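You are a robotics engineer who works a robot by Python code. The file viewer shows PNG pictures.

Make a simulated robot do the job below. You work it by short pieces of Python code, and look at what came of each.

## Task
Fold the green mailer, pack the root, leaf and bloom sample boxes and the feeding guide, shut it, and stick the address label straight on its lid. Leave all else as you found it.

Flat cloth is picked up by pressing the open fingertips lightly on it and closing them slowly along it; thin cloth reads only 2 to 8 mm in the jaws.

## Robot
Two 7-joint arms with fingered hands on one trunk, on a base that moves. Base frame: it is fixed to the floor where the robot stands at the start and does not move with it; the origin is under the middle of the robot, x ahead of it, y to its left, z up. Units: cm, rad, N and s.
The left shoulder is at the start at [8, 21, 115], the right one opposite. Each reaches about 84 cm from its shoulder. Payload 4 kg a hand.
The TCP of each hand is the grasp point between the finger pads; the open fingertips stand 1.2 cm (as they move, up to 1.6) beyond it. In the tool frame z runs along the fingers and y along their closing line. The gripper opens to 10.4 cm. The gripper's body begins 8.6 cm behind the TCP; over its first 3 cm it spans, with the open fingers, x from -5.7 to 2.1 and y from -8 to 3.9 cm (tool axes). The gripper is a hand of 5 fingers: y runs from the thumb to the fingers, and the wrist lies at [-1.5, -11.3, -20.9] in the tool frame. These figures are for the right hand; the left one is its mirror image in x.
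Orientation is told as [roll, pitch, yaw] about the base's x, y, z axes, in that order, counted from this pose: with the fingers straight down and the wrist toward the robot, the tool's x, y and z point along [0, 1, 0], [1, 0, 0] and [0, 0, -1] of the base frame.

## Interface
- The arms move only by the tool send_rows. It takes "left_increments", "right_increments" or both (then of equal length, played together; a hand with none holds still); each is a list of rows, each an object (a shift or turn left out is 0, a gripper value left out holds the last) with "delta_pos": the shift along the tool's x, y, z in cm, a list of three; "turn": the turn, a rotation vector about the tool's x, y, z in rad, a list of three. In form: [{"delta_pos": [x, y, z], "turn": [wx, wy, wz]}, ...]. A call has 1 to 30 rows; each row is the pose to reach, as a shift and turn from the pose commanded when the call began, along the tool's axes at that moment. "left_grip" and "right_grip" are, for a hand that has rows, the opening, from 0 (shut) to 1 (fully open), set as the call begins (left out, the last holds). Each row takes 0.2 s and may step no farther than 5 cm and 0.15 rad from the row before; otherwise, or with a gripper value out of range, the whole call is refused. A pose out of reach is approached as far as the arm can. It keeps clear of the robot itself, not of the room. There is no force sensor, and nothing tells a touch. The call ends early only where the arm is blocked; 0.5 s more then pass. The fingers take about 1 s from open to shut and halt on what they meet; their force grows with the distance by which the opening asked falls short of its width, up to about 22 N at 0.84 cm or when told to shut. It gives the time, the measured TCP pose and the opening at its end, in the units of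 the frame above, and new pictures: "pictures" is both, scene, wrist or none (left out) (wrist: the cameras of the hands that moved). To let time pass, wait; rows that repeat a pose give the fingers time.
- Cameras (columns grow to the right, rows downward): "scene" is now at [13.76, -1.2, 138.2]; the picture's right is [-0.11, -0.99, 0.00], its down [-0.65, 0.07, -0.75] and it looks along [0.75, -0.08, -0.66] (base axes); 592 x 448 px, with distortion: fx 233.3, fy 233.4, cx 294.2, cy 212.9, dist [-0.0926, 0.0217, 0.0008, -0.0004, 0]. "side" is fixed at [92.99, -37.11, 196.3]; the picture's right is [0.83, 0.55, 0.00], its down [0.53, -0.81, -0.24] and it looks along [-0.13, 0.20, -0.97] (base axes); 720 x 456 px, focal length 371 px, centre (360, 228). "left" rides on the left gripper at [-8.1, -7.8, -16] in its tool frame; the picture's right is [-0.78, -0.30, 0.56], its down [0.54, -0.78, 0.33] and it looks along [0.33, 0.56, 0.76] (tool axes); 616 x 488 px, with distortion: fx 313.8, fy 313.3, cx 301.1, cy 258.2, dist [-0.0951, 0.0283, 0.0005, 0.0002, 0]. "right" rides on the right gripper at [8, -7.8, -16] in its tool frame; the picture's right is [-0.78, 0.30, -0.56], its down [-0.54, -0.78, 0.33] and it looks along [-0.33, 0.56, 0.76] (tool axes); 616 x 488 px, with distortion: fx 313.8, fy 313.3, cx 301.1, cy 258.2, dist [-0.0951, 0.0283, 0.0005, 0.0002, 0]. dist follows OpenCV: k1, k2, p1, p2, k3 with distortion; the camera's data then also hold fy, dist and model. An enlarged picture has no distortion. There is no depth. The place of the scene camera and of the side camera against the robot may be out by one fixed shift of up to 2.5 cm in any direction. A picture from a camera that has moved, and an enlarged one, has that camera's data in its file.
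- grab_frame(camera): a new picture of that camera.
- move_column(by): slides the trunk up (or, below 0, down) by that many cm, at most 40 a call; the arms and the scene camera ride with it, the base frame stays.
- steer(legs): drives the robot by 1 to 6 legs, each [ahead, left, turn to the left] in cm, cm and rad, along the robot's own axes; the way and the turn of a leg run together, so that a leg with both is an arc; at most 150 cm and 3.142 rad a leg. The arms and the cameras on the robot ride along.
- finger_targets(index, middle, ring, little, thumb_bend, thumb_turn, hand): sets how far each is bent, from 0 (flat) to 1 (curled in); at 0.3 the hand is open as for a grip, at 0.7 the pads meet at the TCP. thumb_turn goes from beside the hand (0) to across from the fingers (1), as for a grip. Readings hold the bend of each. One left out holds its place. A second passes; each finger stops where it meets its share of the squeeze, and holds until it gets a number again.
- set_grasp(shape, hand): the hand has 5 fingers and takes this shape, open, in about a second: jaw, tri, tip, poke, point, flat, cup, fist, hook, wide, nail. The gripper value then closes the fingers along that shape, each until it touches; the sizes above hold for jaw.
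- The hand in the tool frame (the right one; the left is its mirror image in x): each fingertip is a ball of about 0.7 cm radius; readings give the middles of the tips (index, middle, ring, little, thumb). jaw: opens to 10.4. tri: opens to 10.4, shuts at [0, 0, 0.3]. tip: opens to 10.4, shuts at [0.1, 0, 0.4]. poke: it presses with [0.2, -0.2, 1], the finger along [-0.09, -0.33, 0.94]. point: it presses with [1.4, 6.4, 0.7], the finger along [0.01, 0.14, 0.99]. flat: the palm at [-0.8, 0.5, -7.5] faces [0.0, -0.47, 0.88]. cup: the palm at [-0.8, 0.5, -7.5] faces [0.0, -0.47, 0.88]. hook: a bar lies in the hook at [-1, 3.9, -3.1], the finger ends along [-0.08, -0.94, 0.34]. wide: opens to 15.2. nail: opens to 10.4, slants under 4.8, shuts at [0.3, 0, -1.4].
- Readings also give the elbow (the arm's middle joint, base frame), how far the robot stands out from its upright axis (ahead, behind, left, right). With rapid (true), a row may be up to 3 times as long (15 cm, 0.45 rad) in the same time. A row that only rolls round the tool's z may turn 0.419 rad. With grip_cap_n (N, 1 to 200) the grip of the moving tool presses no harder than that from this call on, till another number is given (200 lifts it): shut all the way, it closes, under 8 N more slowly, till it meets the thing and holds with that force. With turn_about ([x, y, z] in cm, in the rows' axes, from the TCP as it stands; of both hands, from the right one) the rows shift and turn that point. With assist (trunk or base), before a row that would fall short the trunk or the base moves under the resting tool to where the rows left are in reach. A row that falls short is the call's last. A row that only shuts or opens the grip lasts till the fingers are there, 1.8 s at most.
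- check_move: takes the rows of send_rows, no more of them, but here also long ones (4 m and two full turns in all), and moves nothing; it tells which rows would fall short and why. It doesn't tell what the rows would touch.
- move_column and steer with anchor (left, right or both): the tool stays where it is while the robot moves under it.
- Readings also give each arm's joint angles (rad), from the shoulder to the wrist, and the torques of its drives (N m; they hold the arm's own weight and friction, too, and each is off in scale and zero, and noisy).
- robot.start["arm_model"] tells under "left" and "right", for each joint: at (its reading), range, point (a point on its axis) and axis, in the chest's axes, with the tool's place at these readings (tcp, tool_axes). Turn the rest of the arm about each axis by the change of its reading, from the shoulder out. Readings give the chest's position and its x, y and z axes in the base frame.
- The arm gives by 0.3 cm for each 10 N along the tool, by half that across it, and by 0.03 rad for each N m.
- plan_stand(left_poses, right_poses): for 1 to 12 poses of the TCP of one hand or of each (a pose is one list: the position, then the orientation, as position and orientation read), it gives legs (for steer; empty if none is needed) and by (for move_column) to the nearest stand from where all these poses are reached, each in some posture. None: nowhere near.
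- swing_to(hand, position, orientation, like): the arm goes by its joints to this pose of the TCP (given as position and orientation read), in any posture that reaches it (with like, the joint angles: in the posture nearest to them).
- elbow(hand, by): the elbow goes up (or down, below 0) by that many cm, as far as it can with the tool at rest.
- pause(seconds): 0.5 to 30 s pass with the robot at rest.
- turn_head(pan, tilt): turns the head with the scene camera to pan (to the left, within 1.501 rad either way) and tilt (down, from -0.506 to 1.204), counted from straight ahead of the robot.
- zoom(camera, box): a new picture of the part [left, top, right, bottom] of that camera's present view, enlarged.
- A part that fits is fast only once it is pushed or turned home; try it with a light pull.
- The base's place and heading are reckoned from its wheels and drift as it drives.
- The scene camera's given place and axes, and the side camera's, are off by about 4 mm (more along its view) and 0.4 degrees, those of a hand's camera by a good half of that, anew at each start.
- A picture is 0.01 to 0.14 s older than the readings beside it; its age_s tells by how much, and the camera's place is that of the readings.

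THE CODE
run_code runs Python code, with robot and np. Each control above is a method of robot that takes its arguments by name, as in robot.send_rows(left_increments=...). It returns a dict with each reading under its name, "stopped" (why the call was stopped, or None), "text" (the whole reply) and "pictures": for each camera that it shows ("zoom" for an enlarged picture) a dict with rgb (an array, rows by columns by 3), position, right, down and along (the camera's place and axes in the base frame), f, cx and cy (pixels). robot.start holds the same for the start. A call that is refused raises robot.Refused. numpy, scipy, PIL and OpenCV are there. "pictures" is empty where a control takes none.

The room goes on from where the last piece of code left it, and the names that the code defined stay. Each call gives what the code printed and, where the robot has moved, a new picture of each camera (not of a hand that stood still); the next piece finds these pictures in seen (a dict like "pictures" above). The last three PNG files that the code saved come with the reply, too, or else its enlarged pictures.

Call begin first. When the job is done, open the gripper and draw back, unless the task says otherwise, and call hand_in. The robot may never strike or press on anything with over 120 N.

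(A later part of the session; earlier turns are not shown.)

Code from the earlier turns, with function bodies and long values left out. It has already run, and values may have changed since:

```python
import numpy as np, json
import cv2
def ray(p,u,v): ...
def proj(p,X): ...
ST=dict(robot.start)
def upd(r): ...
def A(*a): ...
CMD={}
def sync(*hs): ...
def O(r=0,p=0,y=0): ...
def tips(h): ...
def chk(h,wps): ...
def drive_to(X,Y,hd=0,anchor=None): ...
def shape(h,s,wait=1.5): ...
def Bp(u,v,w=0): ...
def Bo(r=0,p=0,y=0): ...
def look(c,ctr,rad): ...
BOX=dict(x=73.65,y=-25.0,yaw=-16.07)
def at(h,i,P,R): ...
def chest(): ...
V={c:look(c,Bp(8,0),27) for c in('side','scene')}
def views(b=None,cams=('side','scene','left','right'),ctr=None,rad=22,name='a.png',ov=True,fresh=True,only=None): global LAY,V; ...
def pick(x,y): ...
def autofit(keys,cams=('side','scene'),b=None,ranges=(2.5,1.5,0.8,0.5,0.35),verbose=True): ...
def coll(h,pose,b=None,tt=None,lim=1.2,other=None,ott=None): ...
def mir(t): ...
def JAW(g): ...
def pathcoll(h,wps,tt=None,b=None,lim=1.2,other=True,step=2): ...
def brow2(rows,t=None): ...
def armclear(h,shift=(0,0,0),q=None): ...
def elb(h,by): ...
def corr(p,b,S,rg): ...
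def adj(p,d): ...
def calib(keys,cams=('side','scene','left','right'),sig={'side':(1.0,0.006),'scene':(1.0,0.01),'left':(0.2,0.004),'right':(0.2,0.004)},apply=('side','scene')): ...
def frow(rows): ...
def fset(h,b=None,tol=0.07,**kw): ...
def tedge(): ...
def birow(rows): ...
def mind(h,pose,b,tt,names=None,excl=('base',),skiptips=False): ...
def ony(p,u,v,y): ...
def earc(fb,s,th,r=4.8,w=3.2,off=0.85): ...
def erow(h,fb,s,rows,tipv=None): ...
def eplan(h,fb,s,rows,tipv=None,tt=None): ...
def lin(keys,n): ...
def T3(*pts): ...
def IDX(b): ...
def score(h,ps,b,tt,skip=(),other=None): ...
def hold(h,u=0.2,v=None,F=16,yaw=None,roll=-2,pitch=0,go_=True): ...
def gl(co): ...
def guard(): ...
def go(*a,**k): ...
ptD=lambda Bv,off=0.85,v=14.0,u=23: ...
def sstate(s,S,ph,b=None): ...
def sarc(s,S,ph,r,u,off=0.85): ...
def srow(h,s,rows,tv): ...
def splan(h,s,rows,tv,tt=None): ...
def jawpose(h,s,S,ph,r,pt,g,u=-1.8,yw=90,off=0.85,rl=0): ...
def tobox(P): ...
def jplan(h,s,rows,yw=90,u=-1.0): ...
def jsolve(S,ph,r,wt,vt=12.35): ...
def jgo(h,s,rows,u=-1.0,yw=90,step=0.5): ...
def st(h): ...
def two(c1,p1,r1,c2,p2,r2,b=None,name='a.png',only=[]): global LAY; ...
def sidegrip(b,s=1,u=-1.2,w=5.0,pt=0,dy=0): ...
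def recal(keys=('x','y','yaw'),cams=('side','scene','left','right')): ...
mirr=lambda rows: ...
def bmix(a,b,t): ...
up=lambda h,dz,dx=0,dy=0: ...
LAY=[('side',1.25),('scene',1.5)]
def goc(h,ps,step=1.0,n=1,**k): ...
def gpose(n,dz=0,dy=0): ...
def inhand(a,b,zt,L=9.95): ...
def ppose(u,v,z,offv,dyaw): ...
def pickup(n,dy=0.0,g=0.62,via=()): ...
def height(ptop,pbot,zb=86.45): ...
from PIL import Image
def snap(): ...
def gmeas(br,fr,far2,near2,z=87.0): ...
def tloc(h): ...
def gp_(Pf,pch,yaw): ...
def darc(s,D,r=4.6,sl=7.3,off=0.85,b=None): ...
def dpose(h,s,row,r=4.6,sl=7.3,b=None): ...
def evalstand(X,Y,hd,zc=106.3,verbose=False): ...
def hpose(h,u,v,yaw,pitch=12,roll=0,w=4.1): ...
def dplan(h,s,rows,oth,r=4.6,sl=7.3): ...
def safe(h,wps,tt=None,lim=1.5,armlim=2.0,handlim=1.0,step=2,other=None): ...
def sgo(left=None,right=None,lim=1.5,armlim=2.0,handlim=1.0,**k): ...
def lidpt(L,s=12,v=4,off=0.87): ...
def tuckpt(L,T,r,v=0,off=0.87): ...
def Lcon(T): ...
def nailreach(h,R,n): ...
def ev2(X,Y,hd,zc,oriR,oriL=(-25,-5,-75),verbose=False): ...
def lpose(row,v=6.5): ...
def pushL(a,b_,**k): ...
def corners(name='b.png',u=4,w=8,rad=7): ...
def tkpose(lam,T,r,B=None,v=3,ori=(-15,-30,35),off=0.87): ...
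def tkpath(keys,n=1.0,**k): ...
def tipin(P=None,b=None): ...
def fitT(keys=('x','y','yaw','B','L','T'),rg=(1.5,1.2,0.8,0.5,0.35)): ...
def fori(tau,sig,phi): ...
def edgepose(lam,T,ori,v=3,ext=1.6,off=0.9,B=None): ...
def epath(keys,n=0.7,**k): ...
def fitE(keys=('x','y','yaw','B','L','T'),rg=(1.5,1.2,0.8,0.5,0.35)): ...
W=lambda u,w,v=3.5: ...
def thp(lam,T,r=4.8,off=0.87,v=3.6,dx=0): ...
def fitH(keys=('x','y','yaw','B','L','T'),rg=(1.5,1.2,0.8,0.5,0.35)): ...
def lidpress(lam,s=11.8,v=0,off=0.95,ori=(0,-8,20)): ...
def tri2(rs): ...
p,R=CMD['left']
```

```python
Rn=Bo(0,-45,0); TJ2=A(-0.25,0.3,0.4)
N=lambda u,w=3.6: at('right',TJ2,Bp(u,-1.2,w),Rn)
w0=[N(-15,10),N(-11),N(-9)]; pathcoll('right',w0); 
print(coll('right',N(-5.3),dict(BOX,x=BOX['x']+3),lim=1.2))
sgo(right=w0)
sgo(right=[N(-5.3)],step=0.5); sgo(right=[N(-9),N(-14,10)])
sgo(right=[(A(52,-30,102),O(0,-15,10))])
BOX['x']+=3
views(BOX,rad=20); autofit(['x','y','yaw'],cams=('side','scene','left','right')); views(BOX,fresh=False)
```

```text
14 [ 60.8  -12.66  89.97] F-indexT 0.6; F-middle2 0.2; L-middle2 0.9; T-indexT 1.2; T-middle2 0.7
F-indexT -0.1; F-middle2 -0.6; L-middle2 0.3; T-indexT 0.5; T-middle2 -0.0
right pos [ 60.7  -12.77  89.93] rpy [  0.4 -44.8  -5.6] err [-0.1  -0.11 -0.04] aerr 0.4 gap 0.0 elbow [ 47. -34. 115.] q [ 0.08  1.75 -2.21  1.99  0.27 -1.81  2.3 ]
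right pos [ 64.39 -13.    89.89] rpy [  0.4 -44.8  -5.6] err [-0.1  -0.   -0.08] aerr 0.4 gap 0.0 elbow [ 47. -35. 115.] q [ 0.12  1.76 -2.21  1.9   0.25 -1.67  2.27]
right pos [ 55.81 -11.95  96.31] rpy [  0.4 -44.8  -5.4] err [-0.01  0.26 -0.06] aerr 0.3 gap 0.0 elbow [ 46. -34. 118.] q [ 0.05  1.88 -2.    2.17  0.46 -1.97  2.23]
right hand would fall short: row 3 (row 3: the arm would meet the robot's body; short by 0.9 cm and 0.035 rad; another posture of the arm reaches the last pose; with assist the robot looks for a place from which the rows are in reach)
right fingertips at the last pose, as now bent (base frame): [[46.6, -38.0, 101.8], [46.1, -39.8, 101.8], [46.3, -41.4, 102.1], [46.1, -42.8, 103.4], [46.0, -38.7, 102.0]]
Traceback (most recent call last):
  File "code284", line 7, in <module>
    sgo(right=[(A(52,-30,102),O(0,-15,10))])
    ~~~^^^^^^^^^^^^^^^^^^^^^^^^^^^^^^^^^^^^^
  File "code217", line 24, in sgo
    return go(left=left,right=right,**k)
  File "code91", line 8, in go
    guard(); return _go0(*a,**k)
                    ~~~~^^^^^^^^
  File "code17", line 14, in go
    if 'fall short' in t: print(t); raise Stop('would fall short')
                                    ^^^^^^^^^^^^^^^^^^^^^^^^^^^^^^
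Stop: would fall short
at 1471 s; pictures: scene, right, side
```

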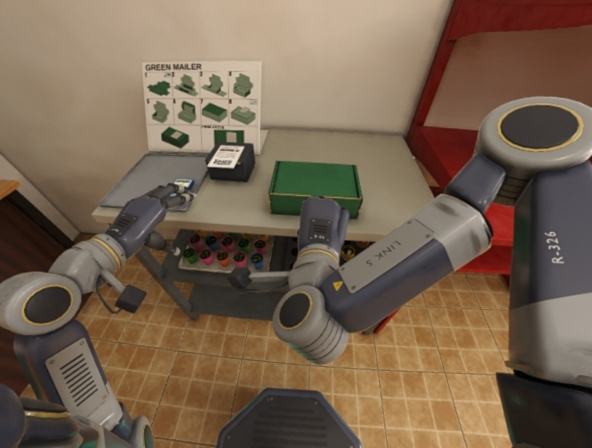

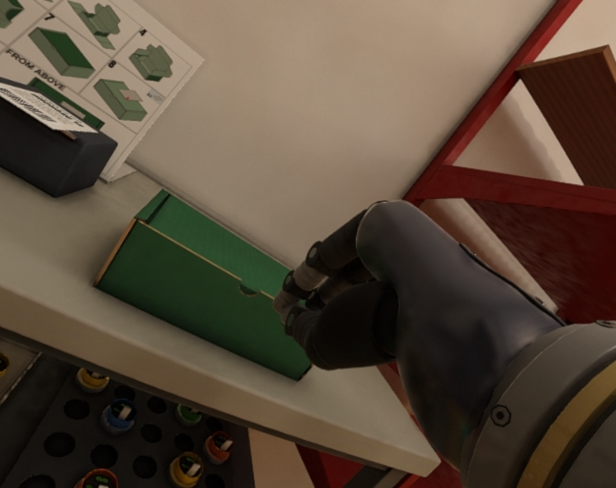

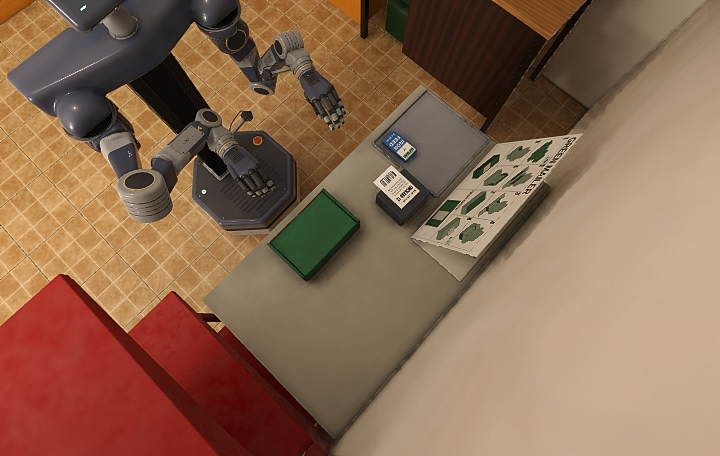

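```python
elb('right',-22)
for wr in ([(A(57,-26,102),O(0,-15,25))],[(A(60,-24,102),O(0,-15,30))]):
    t=chk('right',wr); print(t[:120])
    if t.startswith('every'): pathcoll('right',wr,b=dict(BOX,x=73.5)); sgo(right=wr); break
BOX['x']=73.5; BOX['yaw']=-1
views(BOX,rad=20); autofit(['x','y','yaw'],cams=('side','scene','left','right')); views(BOX,fresh=False)
```

```text
right pos [ 55.79 -12.13  96.53] rpy [  0.4 -44.8  -5.6] err [0. 0. 0.] aerr 0.0 gap 0.0 elbow [ 47. -35. 116.] q [ 0.09  1.79 -1.94  2.16  0.38 -2.01  2.13]
right hand would fall short: row 1 (row 1: the arm would meet the robot's body; short by 11.0 cm and 0.541 rad; another 
right hand would fall short: row 1 (row 1: the arm would meet the robot's body; short by 10.2 cm and 0.593 rad; another 
{'x': 73.02, 'y': -12.56, 'yaw': -0.55} n [190, 165, 205, 152] med 0.07
at 1471 s; pictures: scene, side, a.png
```

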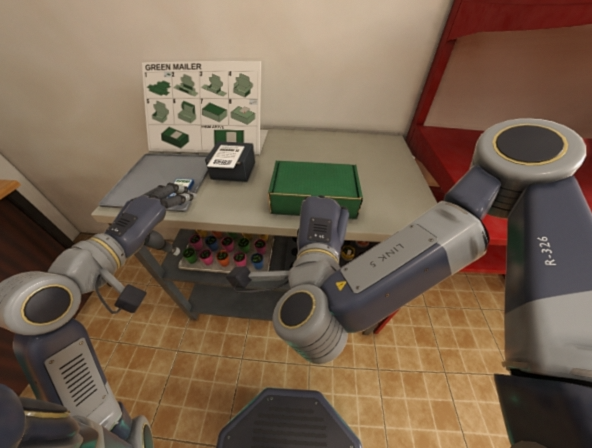

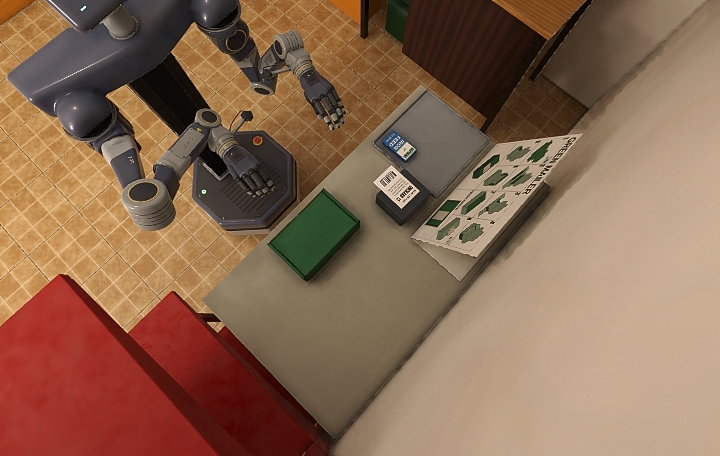

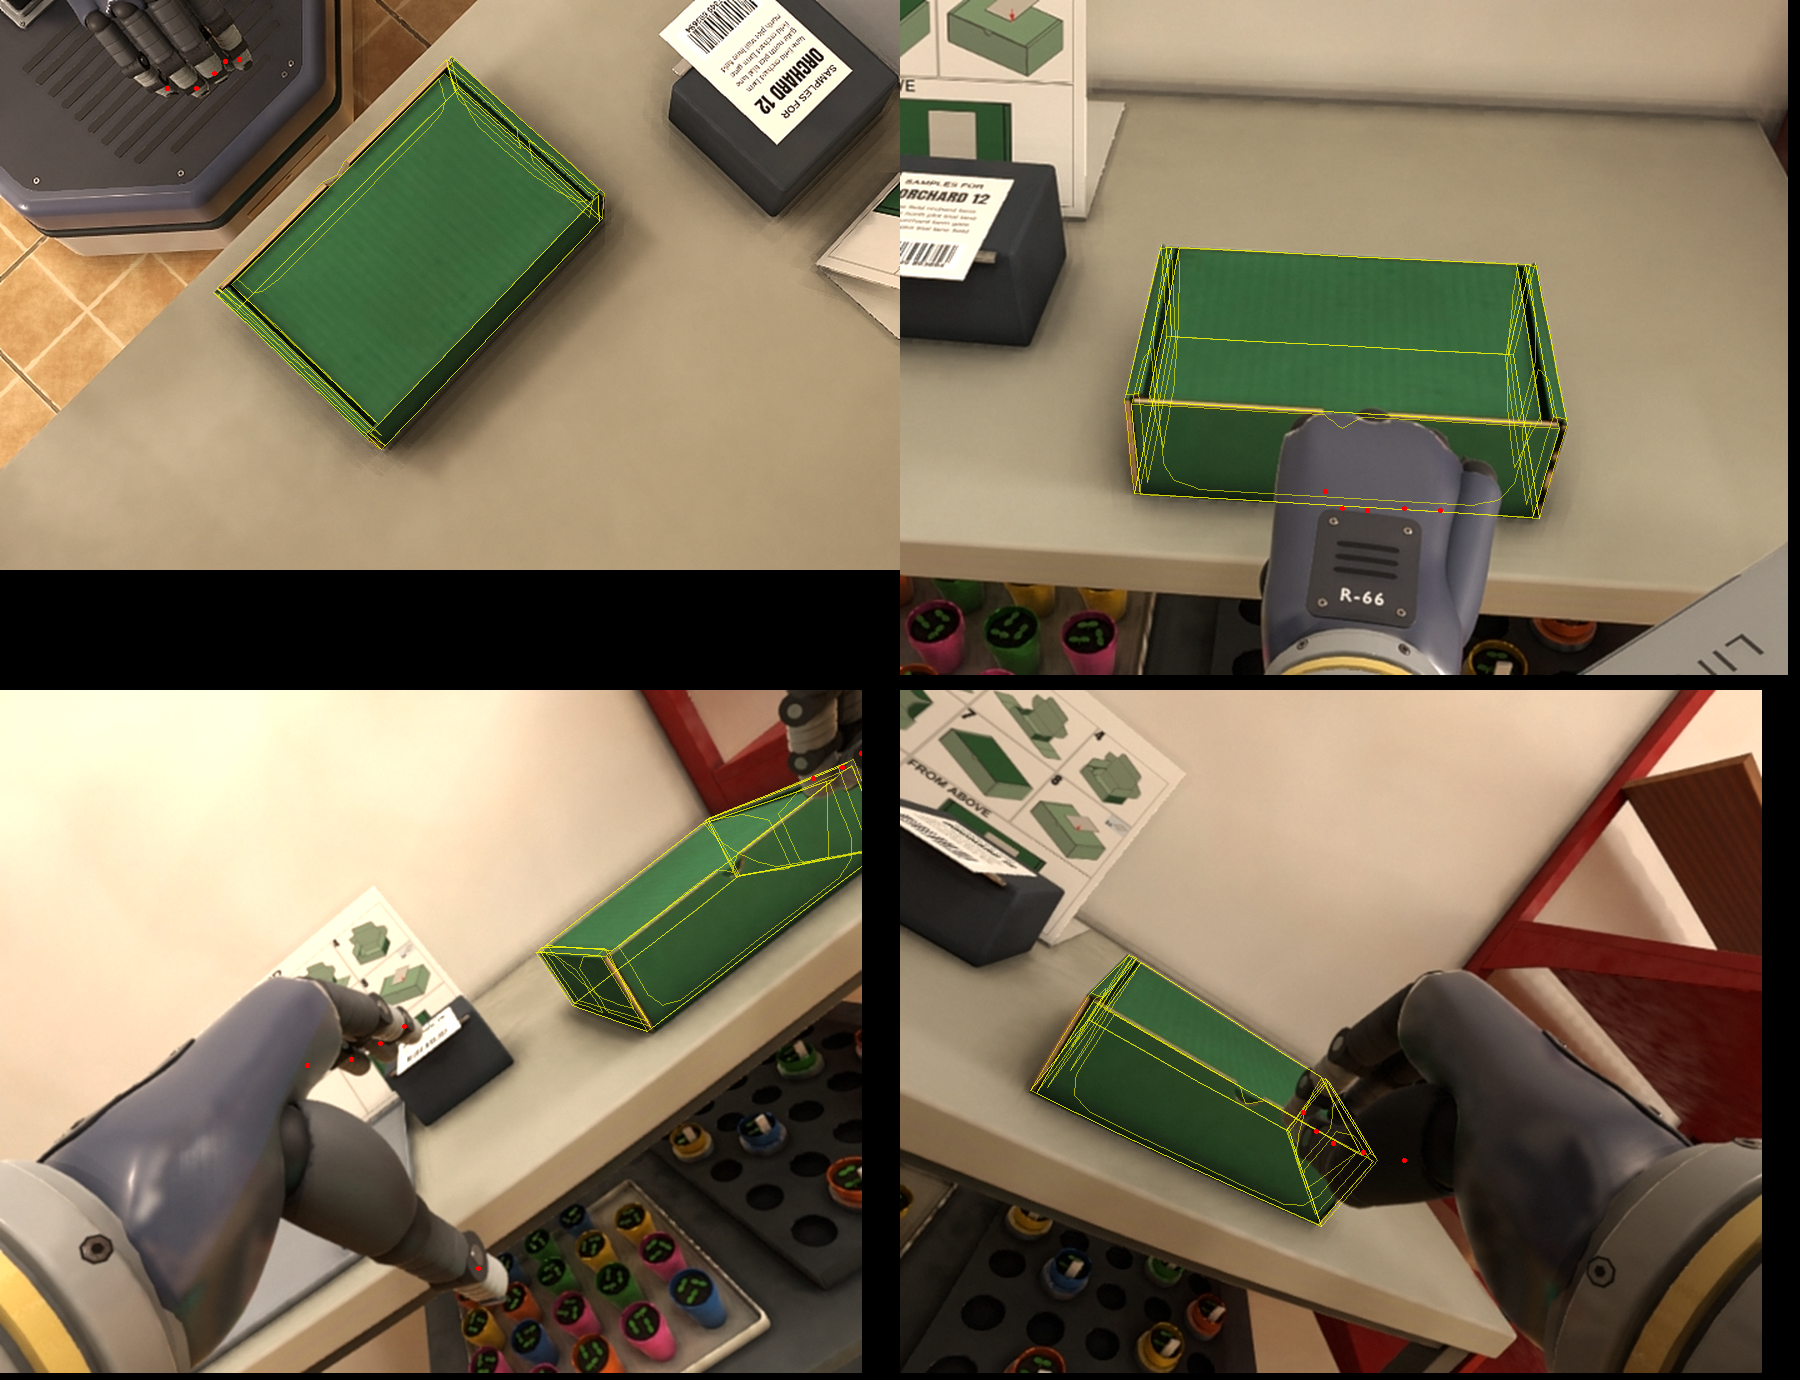

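```python
p,R=CMD['right']; done=False
for wr in ([(p+A(6,0,3),R),(A(68,-16,103),O(0,-20,30)),(A(60,-28,103),O(0,-10,30))],
           [(p+A(8,0,4),O(0,-30,10)),(A(68,-18,103),O(0,-10,35)),(A(60,-28,103),O(0,-10,30))],
           [(p+A(3,2,2),O(0,-25,10)),(A(64,-14,103),O(0,-5,35)),(A(60,-28,103),O(0,-10,30))]):
    t=chk('right',wr); print(t[:200])
    if t.startswith('every'):
        pathcoll('right',wr); sgo(right=wr); done=True; break
```

```text
every row is in reach
right fingertips at the last pose, as now bent (base frame): [[54.6, -37.3, 102.7], [54.7, -39.2, 102.7], [55.5, -40.6, 103.0], [55.9, -42.0, 104.3], [54.3, -38.2, 102.9]]
right pos [ 59.8  -28.23 102.66] rpy [-0.2 -9.7 30.2] err [-0.2  -0.23 -0.34] aerr 0.4 gap 0.0 elbow [ 29. -59. 112.] q [ 1.14  1.73 -1.18  1.85  1.63 -1.11  0.28]
at 1475 s; pictures: scene, right, side
```

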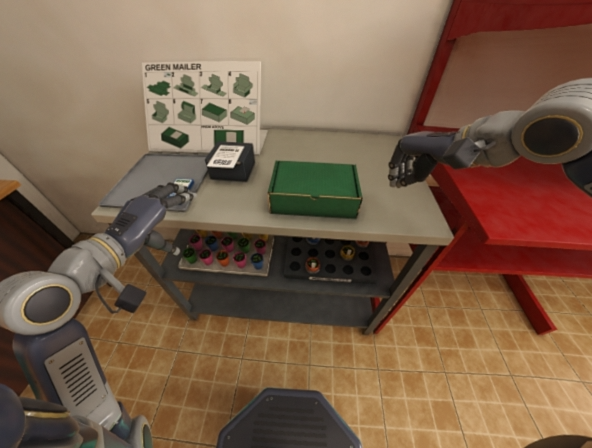

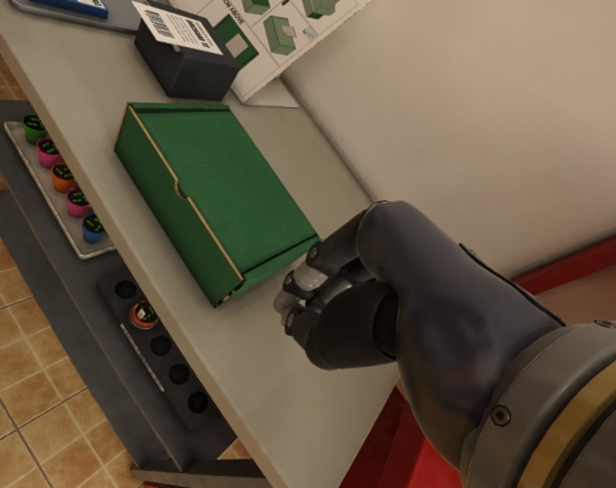

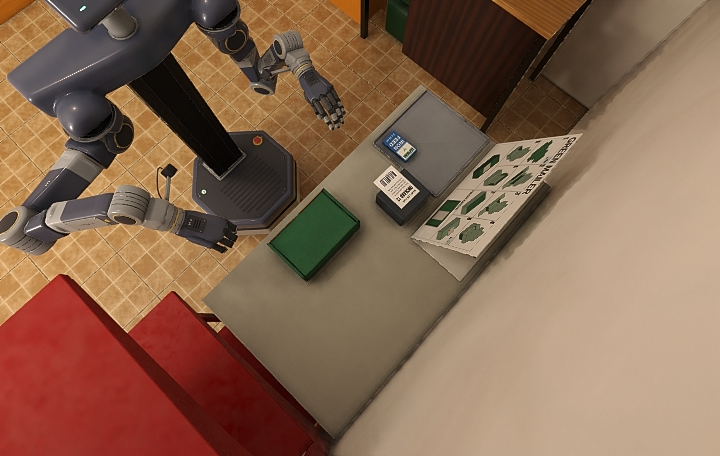

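```python
def quad(p,seed,thr=None):
    im=np.asarray(p['rgb']).astype(np.float32); g=cv2.GaussianBlur(im.min(2),(0,0),0.8)
    s=proj(p,np.array(seed,float))[0].round().astype(int); ref=np.percentile(g[max(0,s[1]-25):s[1]+25,max(0,s[0]-25):s[0]+25],85)
    m=(g>(thr or 0.8)*ref).astype(np.uint8); n,lab,st,_=cv2.connectedComponentsWithStats(m)
    sub=lab[max(0,s[1]-25):s[1]+25,max(0,s[0]-25):s[0]+25]; k=np.bincount(sub[sub>0]).argmax()
    c=max(cv2.findContours((lab==k).astype(np.uint8),cv2.RETR_EXTERNAL,cv2.CHAIN_APPROX_NONE)[0],key=len); h=cv2.convexHull(c)
    for e in np.arange(2,60,1.):
        q=cv2.approxPolyDP(h,e,True)
        if len(q)<=4: break
    q=q[:,0].astype(float); c=c[:,0].astype(float); Ls=[]
    for i in range(4):
        a,b=q[i],q[(i+1)%4]; d=(b-a)/np.linalg.norm(b-a); nn=A(-d[1],d[0]); t=(c-a)@d/np.linalg.norm(b-a); pts=c[(abs((c-a)@nn)<4)&(t>0.08)&(t<0.92)]
        l=cv2.fitLine(pts.astype(np.float32),cv2.DIST_HUBER,0,0.01,0.01).ravel(); Ls.append((l[2:],l[:2]))
    out=[]
    for i in range(4):
        (p1,d1),(p2,d2)=Ls[i-1],Ls[i]; t=np.linalg.solve(np.stack([d1,-d2],1),p2-p1); out.append(p1+d1*t[0])
    return np.array(out)
def labcorners(guess,cams=('side','scene'),rad=10,thr=None):
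    guess=np.array(guess,float); rs=[[] for _ in range(4)]; ims=[]
    for c in cams:
        p=look(c,guess.mean(0),rad); V[c]=p; q=quad(p,guess.mean(0),thr); G=proj(p,guess); G=G-G.mean(0)+q.mean(0)
        im=np.asarray(p['rgb']).copy()
        for i in range(4):
            j=np.linalg.norm(q-G[i],axis=1).argmin(); rs[i].append(ray(p,*q[j])); cv2.circle(im,tuple(q[j].round().astype(int)),3,(255,0,0),-1)
        ims.append(Image.fromarray(im).resize((600,int(600*im.shape[0]/im.shape[1]))))
    M=Image.new('RGB',(600*len(ims),480))
    for k,i in enumerate(ims): M.paste(i,(600*k,0))
    M.save('b.png'); R_=[tri2(r) for r in rs]; C=np.array([r[0] for r in R_]); print(C.round(2).tolist(),[r[1] for r in R_])
    d=(C[2]+C[3]-C[0]-C[1])/2; e=(C[0]+C[3]-C[1]-C[2])/2
    print('ctr',C.mean(0),'len %.2f wid %.2f yaw %.2f / %.2f slope %.1f roll %.1f'%(np.linalg.norm(d),np.linalg.norm(e),np.degrees(np.arctan2(d[1],d[0])),np.degrees(np.arctan2(-e[0],e[1])),np.degrees(np.arcsin(d[2]/np.linalg.norm(d))),np.degrees(np.arcsin(e[2]/np.linalg.norm(e)))))
    return C
LC=labcorners([(76.05,17.35,94),(75.6,9.75,94),(86.95,9.15,94),(87.35,16.8,94)],cams=('side','scene'))
for al in (12,18,24):
  for g in (0.25,0):
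    ps=(A(76.6,13.5,93.9),O(0,-90+al,-3)); print(al,g,coll('left',ps,tt=mir(JAW(g)),lim=3))
```

```text
[[75.94, 17.55, 93.63], [75.56, 9.98, 93.64], [86.87, 9.49, 93.61], [87.26, 17.01, 93.62]] [[0.0, 0.0], [0.01, 0.01], [0.0, 0.0], [0.02, 0.02]]
ctr [81.41 13.51 93.63] len 11.33 wid 7.55 yaw -2.59 / -2.93 slope -0.1 roll -0.0
12 0.25 HOLDER-thumbT 0.4; LABEL-thumbT 0.7; TABLE-wrist 0.2
12 0 HOLDER-thumbT 0.2; LABEL-thumbT -0.6; TABLE-wrist 0.2
18 0.25 HOLDER-thumbT 0.7; LABEL-thumbT 0.7; TABLE-wrist 2.0
18 0 HOLDER-middleT 0.1; LABEL-thumbT -0.6; TABLE-wrist 2.0
24 0.25 HOLDER-thumbT 0.9; LABEL-thumbT 0.6
24 0 HOLDER-middleT 0.0; LABEL-thumbT -0.6
at 1475 s; pictures: b.png
```

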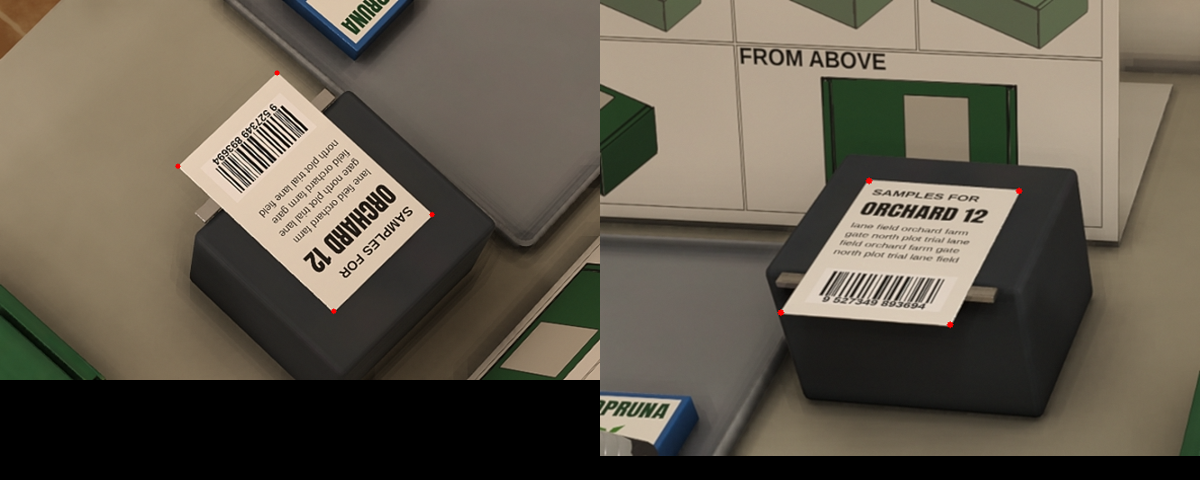

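```python
RP=O(0,-72,-2.7)
wl=[(A(60,13.8,97),RP)]; t=chk('left',wl); print(t[:100]); pathcoll('left',wl); sgo(left=wl)
shape('left','tri',wait=0.5); print(ST['left_fingertips'])
for g in (0.2,0.08,0.0,0.25):
    go(left=CMD['left'],lg=g,cap=10,quiet=True); upd(robot.pause(seconds=1.5)); print(g,ST['left_finger_gap'],ST['left_fingertips'])
    if g==0: 
        p=look('left',CMD['left'][0],5); Image.fromarray(np.asarray(p['rgb'])).save('a.png')
        p=look('right',CMD['left'][0],7); Image.fromarray(np.asarray(p['rgb'])).save('c.png')
```

```text
every row is in reach
left fingertips at the last pose, as now bent (base frame): [[63.5, 2.3, 102.5
left pos [59.99 13.92 96.75] rpy [ -0.5 -72.1  -2. ] err [-0.01  0.12 -0.25] aerr 0.3 gap 10.18 elbow [14.  0. 81.] q [ 1.38 -0.35 -0.92  2.14  1.39 -0.61 -1.45]
[[-0.79, 5.95, 0.28], [0.8, 5.92, 0.41], [2.47, -0.72, -5.49], [3.73, -0.83, -6.14], [-0.06, -5.96, 0.24]]
0.2 2.16 [[-0.92, 1.67, 0.4], [0.87, 1.64, 0.32], [2.47, -0.72, -5.49], [3.59, -0.79, -6.19], [0.03, -1.83, 0.33]]
0.08 0.76 [[-0.91, 1.09, 0.41], [0.85, 1.09, 0.45], [2.57, -0.71, -5.58], [3.74, -0.81, -6.2], [0.03, -1.18, 0.28]]
0.0 0.02 [[-0.8, 0.51, 0.35], [0.86, 0.41, 0.29], [2.43, -0.5, -6.53], [3.69, -0.58, -6.98], [0.05, -0.14, 0.23]]
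0.25 2.61 [[-0.83, 1.97, 0.31], [0.83, 1.93, 0.38], [2.51, -0.68, -5.5], [3.7, -0.8, -6.23], [-0.02, -2.18, 0.27]]
at 1490 s; pictures: scene, left, side, a.png, c.png
```

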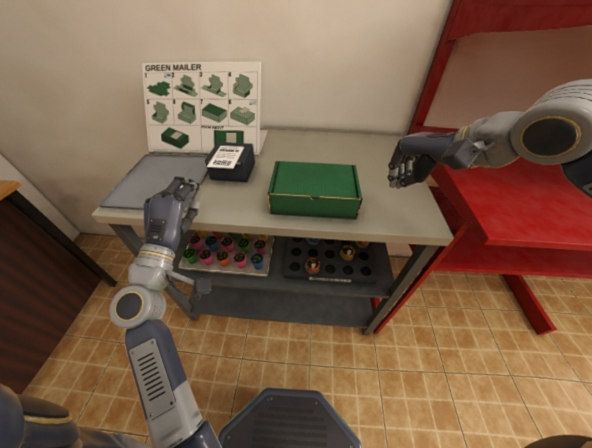

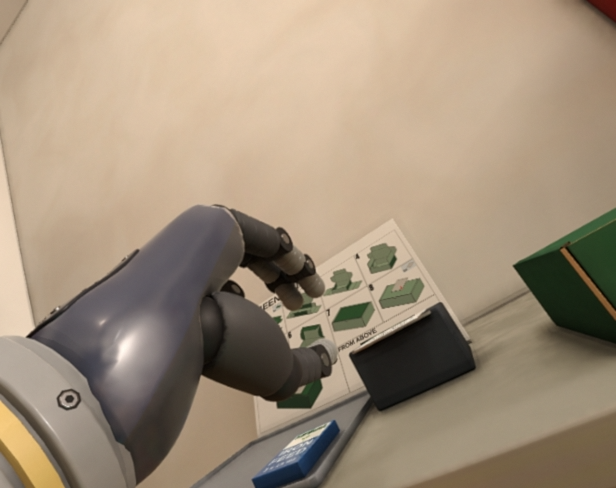

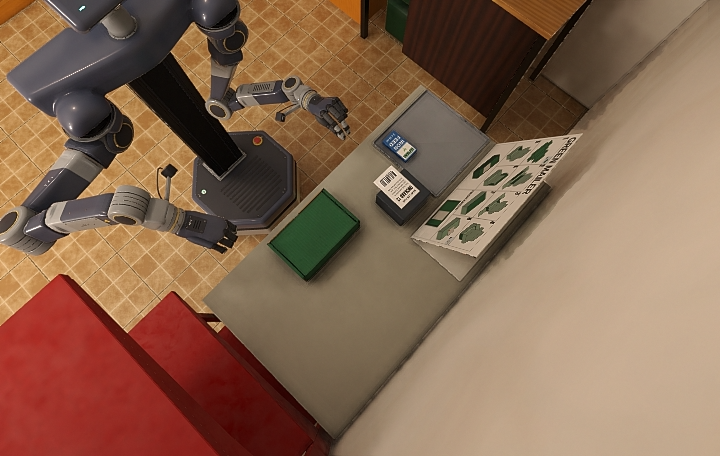

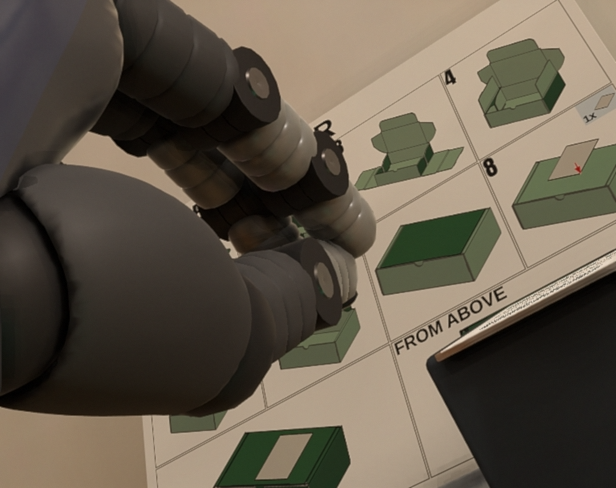

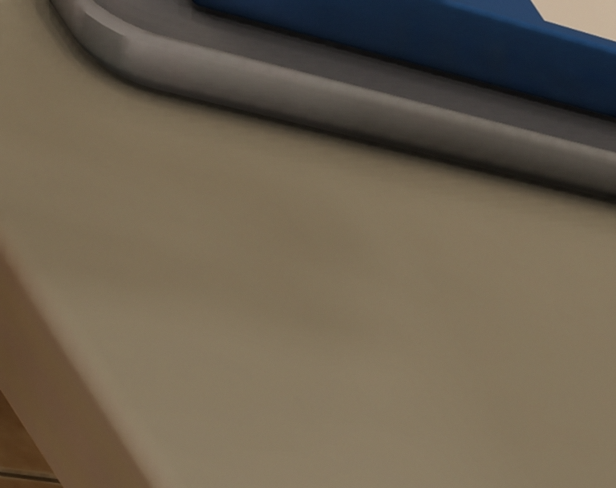

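```python
ld=(LC[2]+LC[3]-LC[0]-LC[1])/2; ld[2]=0; ld/=np.linalg.norm(ld); LE=(LC[0]+LC[1])/2
TP=A(0,0,0.33)
PG=lambda d,dz=0: at('left',TP,LE+ld*d+A(0,0,dz),RP)
wl=[PG(-7,1.0),PG(-2.0)]; pathcoll('left',wl,lim=1.8); sgo(left=wl,lim=0.3)
print(tips('left').round(2).tolist())
views(None,ctr=LE,rad=9,ov=False)
p=look('left',LE,6); V['left']=p; im=Image.fromarray(np.asarray(p['rgb'])).resize((1232,976),Image.LANCZOS)
from PIL import ImageDraw
d=ImageDraw.Draw(im)
for P in list(LC)+list(tips('left')[[0,1,4]]):
    x,y=(proj(p,P)[0]+.5)*2-.5; d.ellipse([x-3,y-3,x+3,y+3],fill=(255,0,0))
im.save('b.png')
```

```text
7 [73.44 13.87 93.74] LABEL-middleT 1.2
left margins {'holder': 2.6, 'label': 0.9}
left pos [73.5  14.05 93.56] rpy [ -0.3 -72.1  -2.5] err [ 0.06  0.18 -0.18] aerr 0.1 gap 2.61 elbow [22. 16. 79.] q [ 0.64  0.26 -0.58  1.64  2.28 -0.1  -2.11]
[[74.36, 13.18, 95.34], [74.49, 14.84, 95.28], [68.18, 16.82, 94.6], [67.51, 18.04, 94.71], [73.08, 14.05, 91.4]]
Traceback (most recent call last):
  File "code25", line 6, in views
    if fresh: V[c]=look(c,Bp(3,0,3) if ctr is None else ctr,rad) if c in('side','scene') else grab(c)
                   ~~~~^^^^^^^^^^^^^^^^^^^^^^^^^^^^^^^^^^^^^^^^^
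  File "code15", line 60, in look
    p=grab(c); H,W=p['rgb'].shape[:2]; ctr=np.array(ctr,float)
  File "code15", line 58, in grab
    def grab(c): return fixcam(robot.grab_frame(camera=c)['pictures'][c],c)
                        ~~~~~~^^^^^^^^^^^^^^^^^^^^^^^^^^^^^^^^^^^^^^^^^^^^^
  File "code15", line 55, in fixcam
    q=TP(p); q['position']=q['position']+OFF[c]
TypeError: 'numpy.ndarray' object is not callable
at 1491 s; pictures: scene, left, side
```

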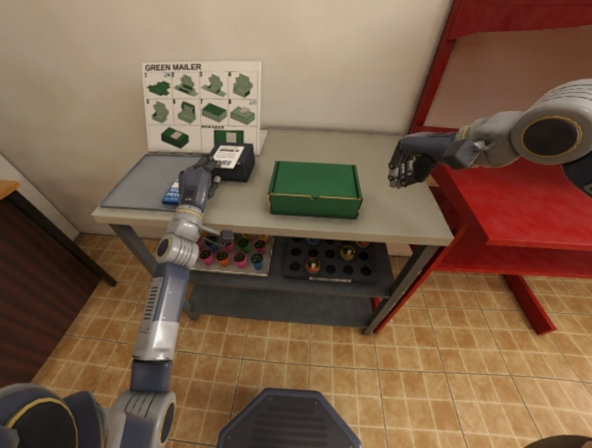

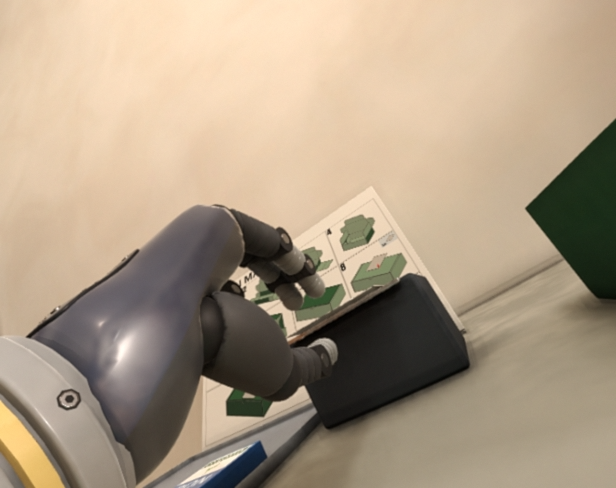

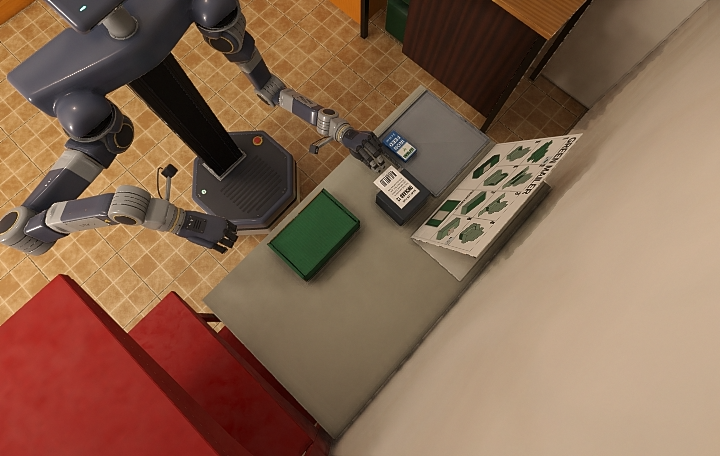

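```python
import linecache,re
TPIN=A(0,0,0.33)
PG=lambda d,dz=0: at('left',TPIN,LE+ld*d+A(0,0,dz),RP)
found=[]
for k in list(linecache.cache):
    if str(k).startswith('code'):
        src=''.join(linecache.getlines(k))
        for m in re.finditer(r'^def TP\(.*?(?=^\S)',src,re.S|re.M): found.append((k,m.group(0)))
print(found)
```

```text
[('code7', "def TP(p):\n    q=dict(p)\n    for k in('position','right','down','along'): q[k]=RT.T@np.array(p[k],float)\n    return q\n")]
at 1491 s; pictures: none, as the robot has not moved
```

```python
exec(found[0][1])
from PIL import ImageDraw
def lview(ctr,rad=7,pts=(),cams=('side','scene','left','right'),name='a.png'):
    global LAY
    M=Image.new('RGB',(1800,690*((len(cams)+1)//2))); LAY=[]
    for k,c in enumerate(cams):
        p=look(c,ctr,rad); V[c]=p; sc={'side':1.25,'scene':1.5}.get(c,1.4); LAY.append((c,sc)); H_,W_=p['rgb'].shape[:2]
        im_=Image.fromarray(np.asarray(p['rgb'])).resize((int(W_*sc),int(H_*sc)),Image.LANCZOS); dr=ImageDraw.Draw(im_)
        for P in pts:
            x,y=(proj(p,P)[0]+.5)*sc-.5; dr.ellipse([x-2.5,y-2.5,x+2.5,y+2.5],fill=(255,0,0))
        M.paste(im_,((k%2)*900,(k//2)*690))
    M.save(name)
lview(LE,7,list(LC)+list(tips('left')[[0,1,4]]))
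```

```text
at 1491 s; pictures: a.png
```

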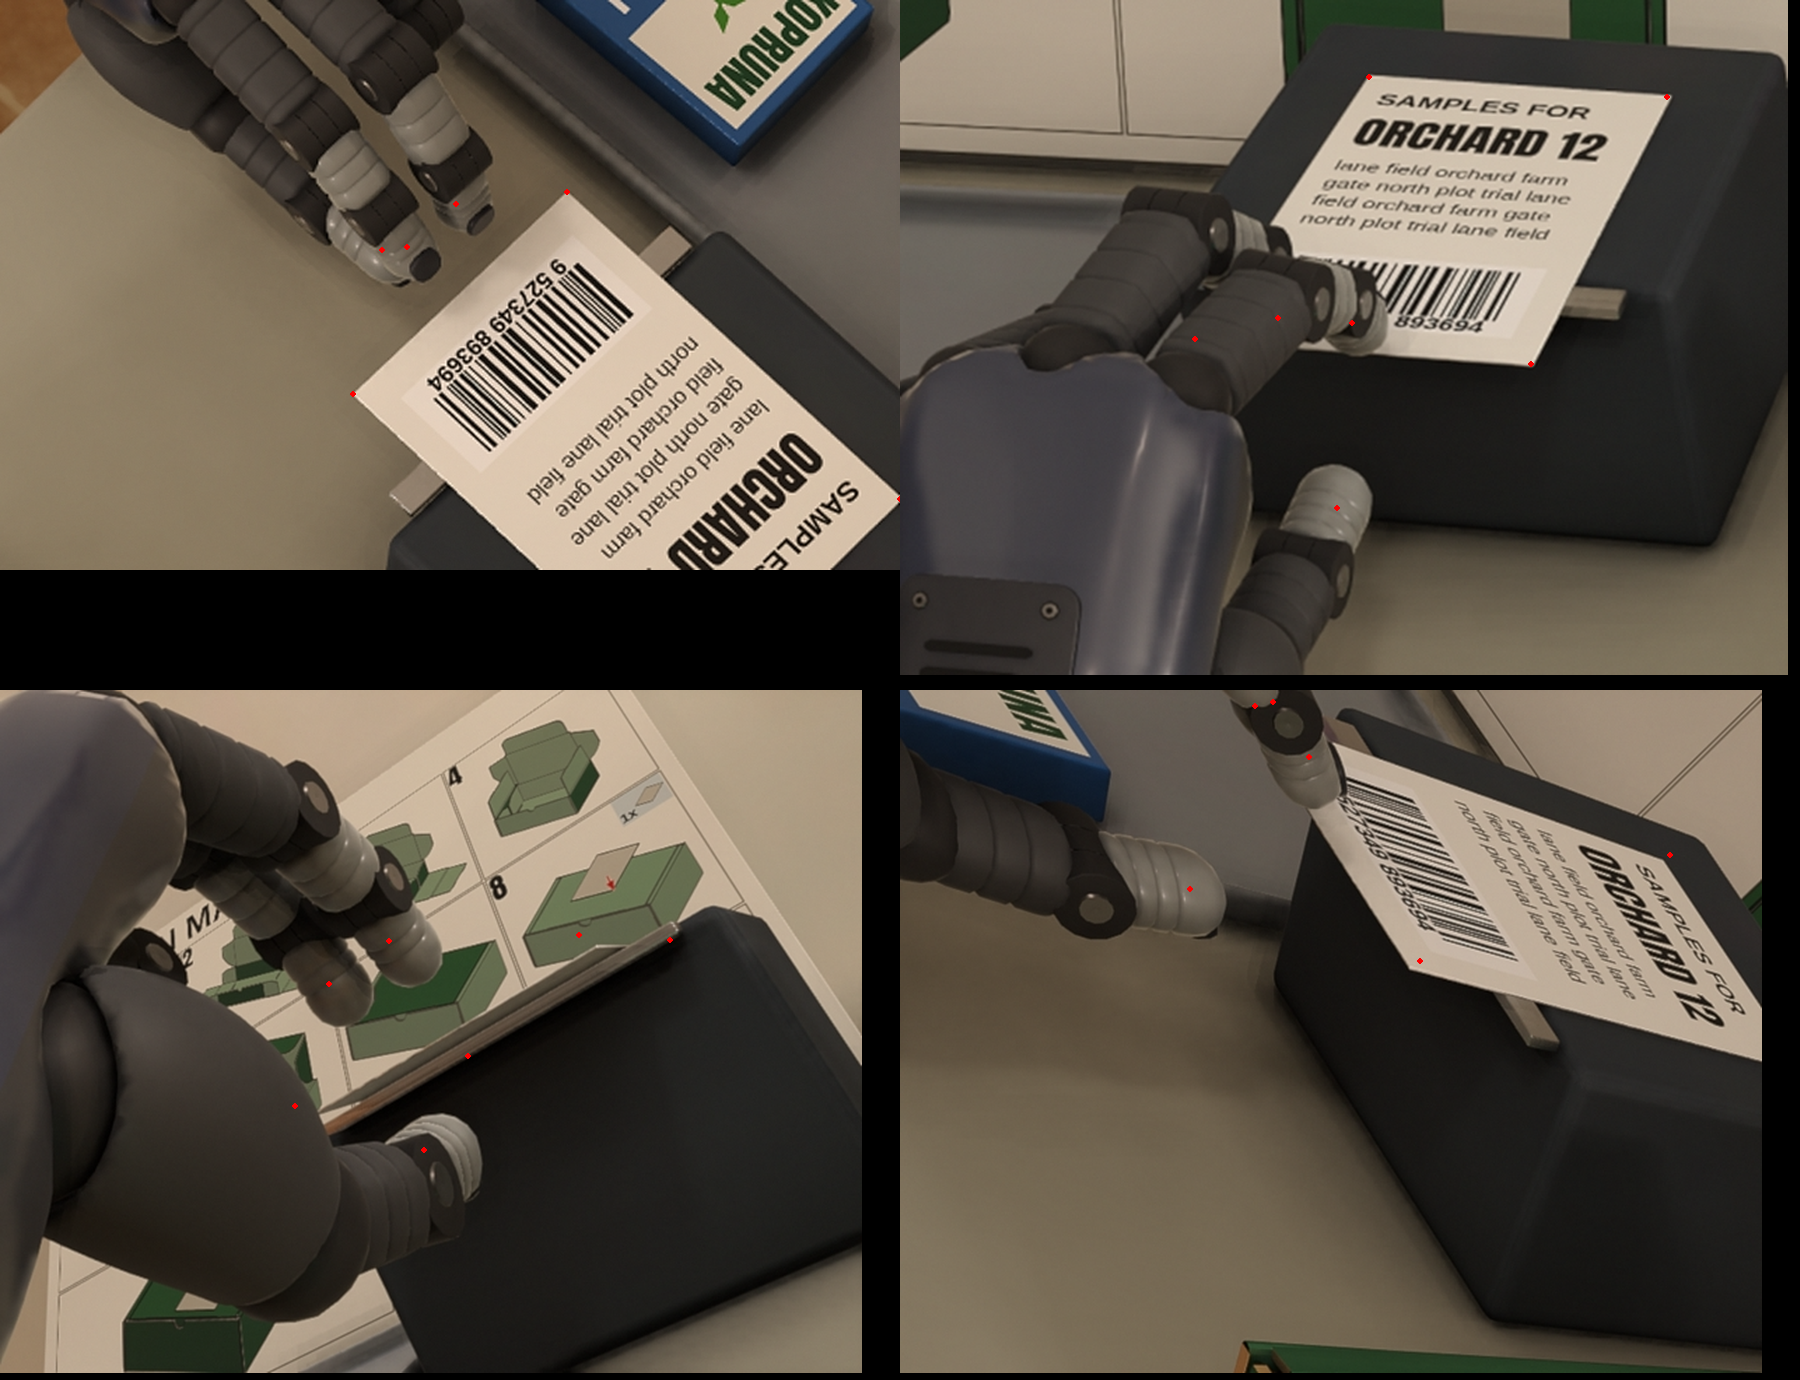

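```python
def rr_(x,y):
    p,u,v=pick(x,y); return ray(p,u,v)
print('corner L+R',tri2([rr_(596,946),rr_(1411,970)]),LC[1])
print('corner all',tri2([rr_(596,946),rr_(1411,970),rr_(353,394),rr_(1531,365)]))
print('bar end',tri2([rr_(672,922),rr_(1533,1042),rr_(390,490),rr_(1620,306)]))
print(LE,ld)
```

```text
corner L+R (array([75.38,  9.84, 93.35]), [0.11, 0.11]) [75.56  9.98 93.64]
corner all (array([75.54,  9.96, 93.41]), [0.21, 0.12, 0.08, 0.17])
bar end (array([77.9 ,  8.64, 93.33]), [0.22, 0.15, 0.19, 0.25])
[75.75 13.76 93.64] [ 1.   -0.05  0.  ]
at 1491 s; pictures: none, as the robot has not moved
```

```python
go(left=[PG(1.05,-0.05)],step=0.7)
go(left=CMD['left'],lg=0.1,cap=8,quiet=True); upd(robot.pause(seconds=0.6))
print(tips('left')[[0,1,4]].round(2).tolist())
go(left=CMD['left'],lg=0.0,cap=8); upd(robot.pause(seconds=1.5))
print(ST['left_finger_gap'],ST['left_fingertips'],tips('left')[[0,1,4]].round(2).tolist())
lview(LE+ld*3,8,list(LC))
```

```text
left pos [76.51 13.85 93.56] rpy [ -0.5 -72.   -2.2] err [ 0.02  0.12 -0.13] aerr 0.2 gap 2.61 elbow [24. 15. 80.] q [ 0.43  0.33 -0.38  1.53  2.35 -0.11 -2.19]
[[77.2, 12.98, 94.6], [77.32, 14.77, 94.56], [76.42, 13.86, 92.24]]
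left pos [76.53 14.01 93.74] rpy [ -0.4 -72.2  -2.4] err [0.04 0.28 0.05] aerr 0.3 gap 0.0 elbow [24. 15. 80.] q [ 0.43  0.33 -0.37  1.53  2.35 -0.12 -2.19]
0.06 [[-0.91, 0.59, 0.45], [0.86, 0.61, 0.45], [2.52, -0.55, -6.52], [3.75, -0.47, -7.01], [0.01, -0.72, 0.17]] [[77.11, 12.95, 94.15], [77.2, 14.72, 94.16], [76.48, 13.9, 92.98]]
at 1497 s; pictures: scene, left, side, a.png
```

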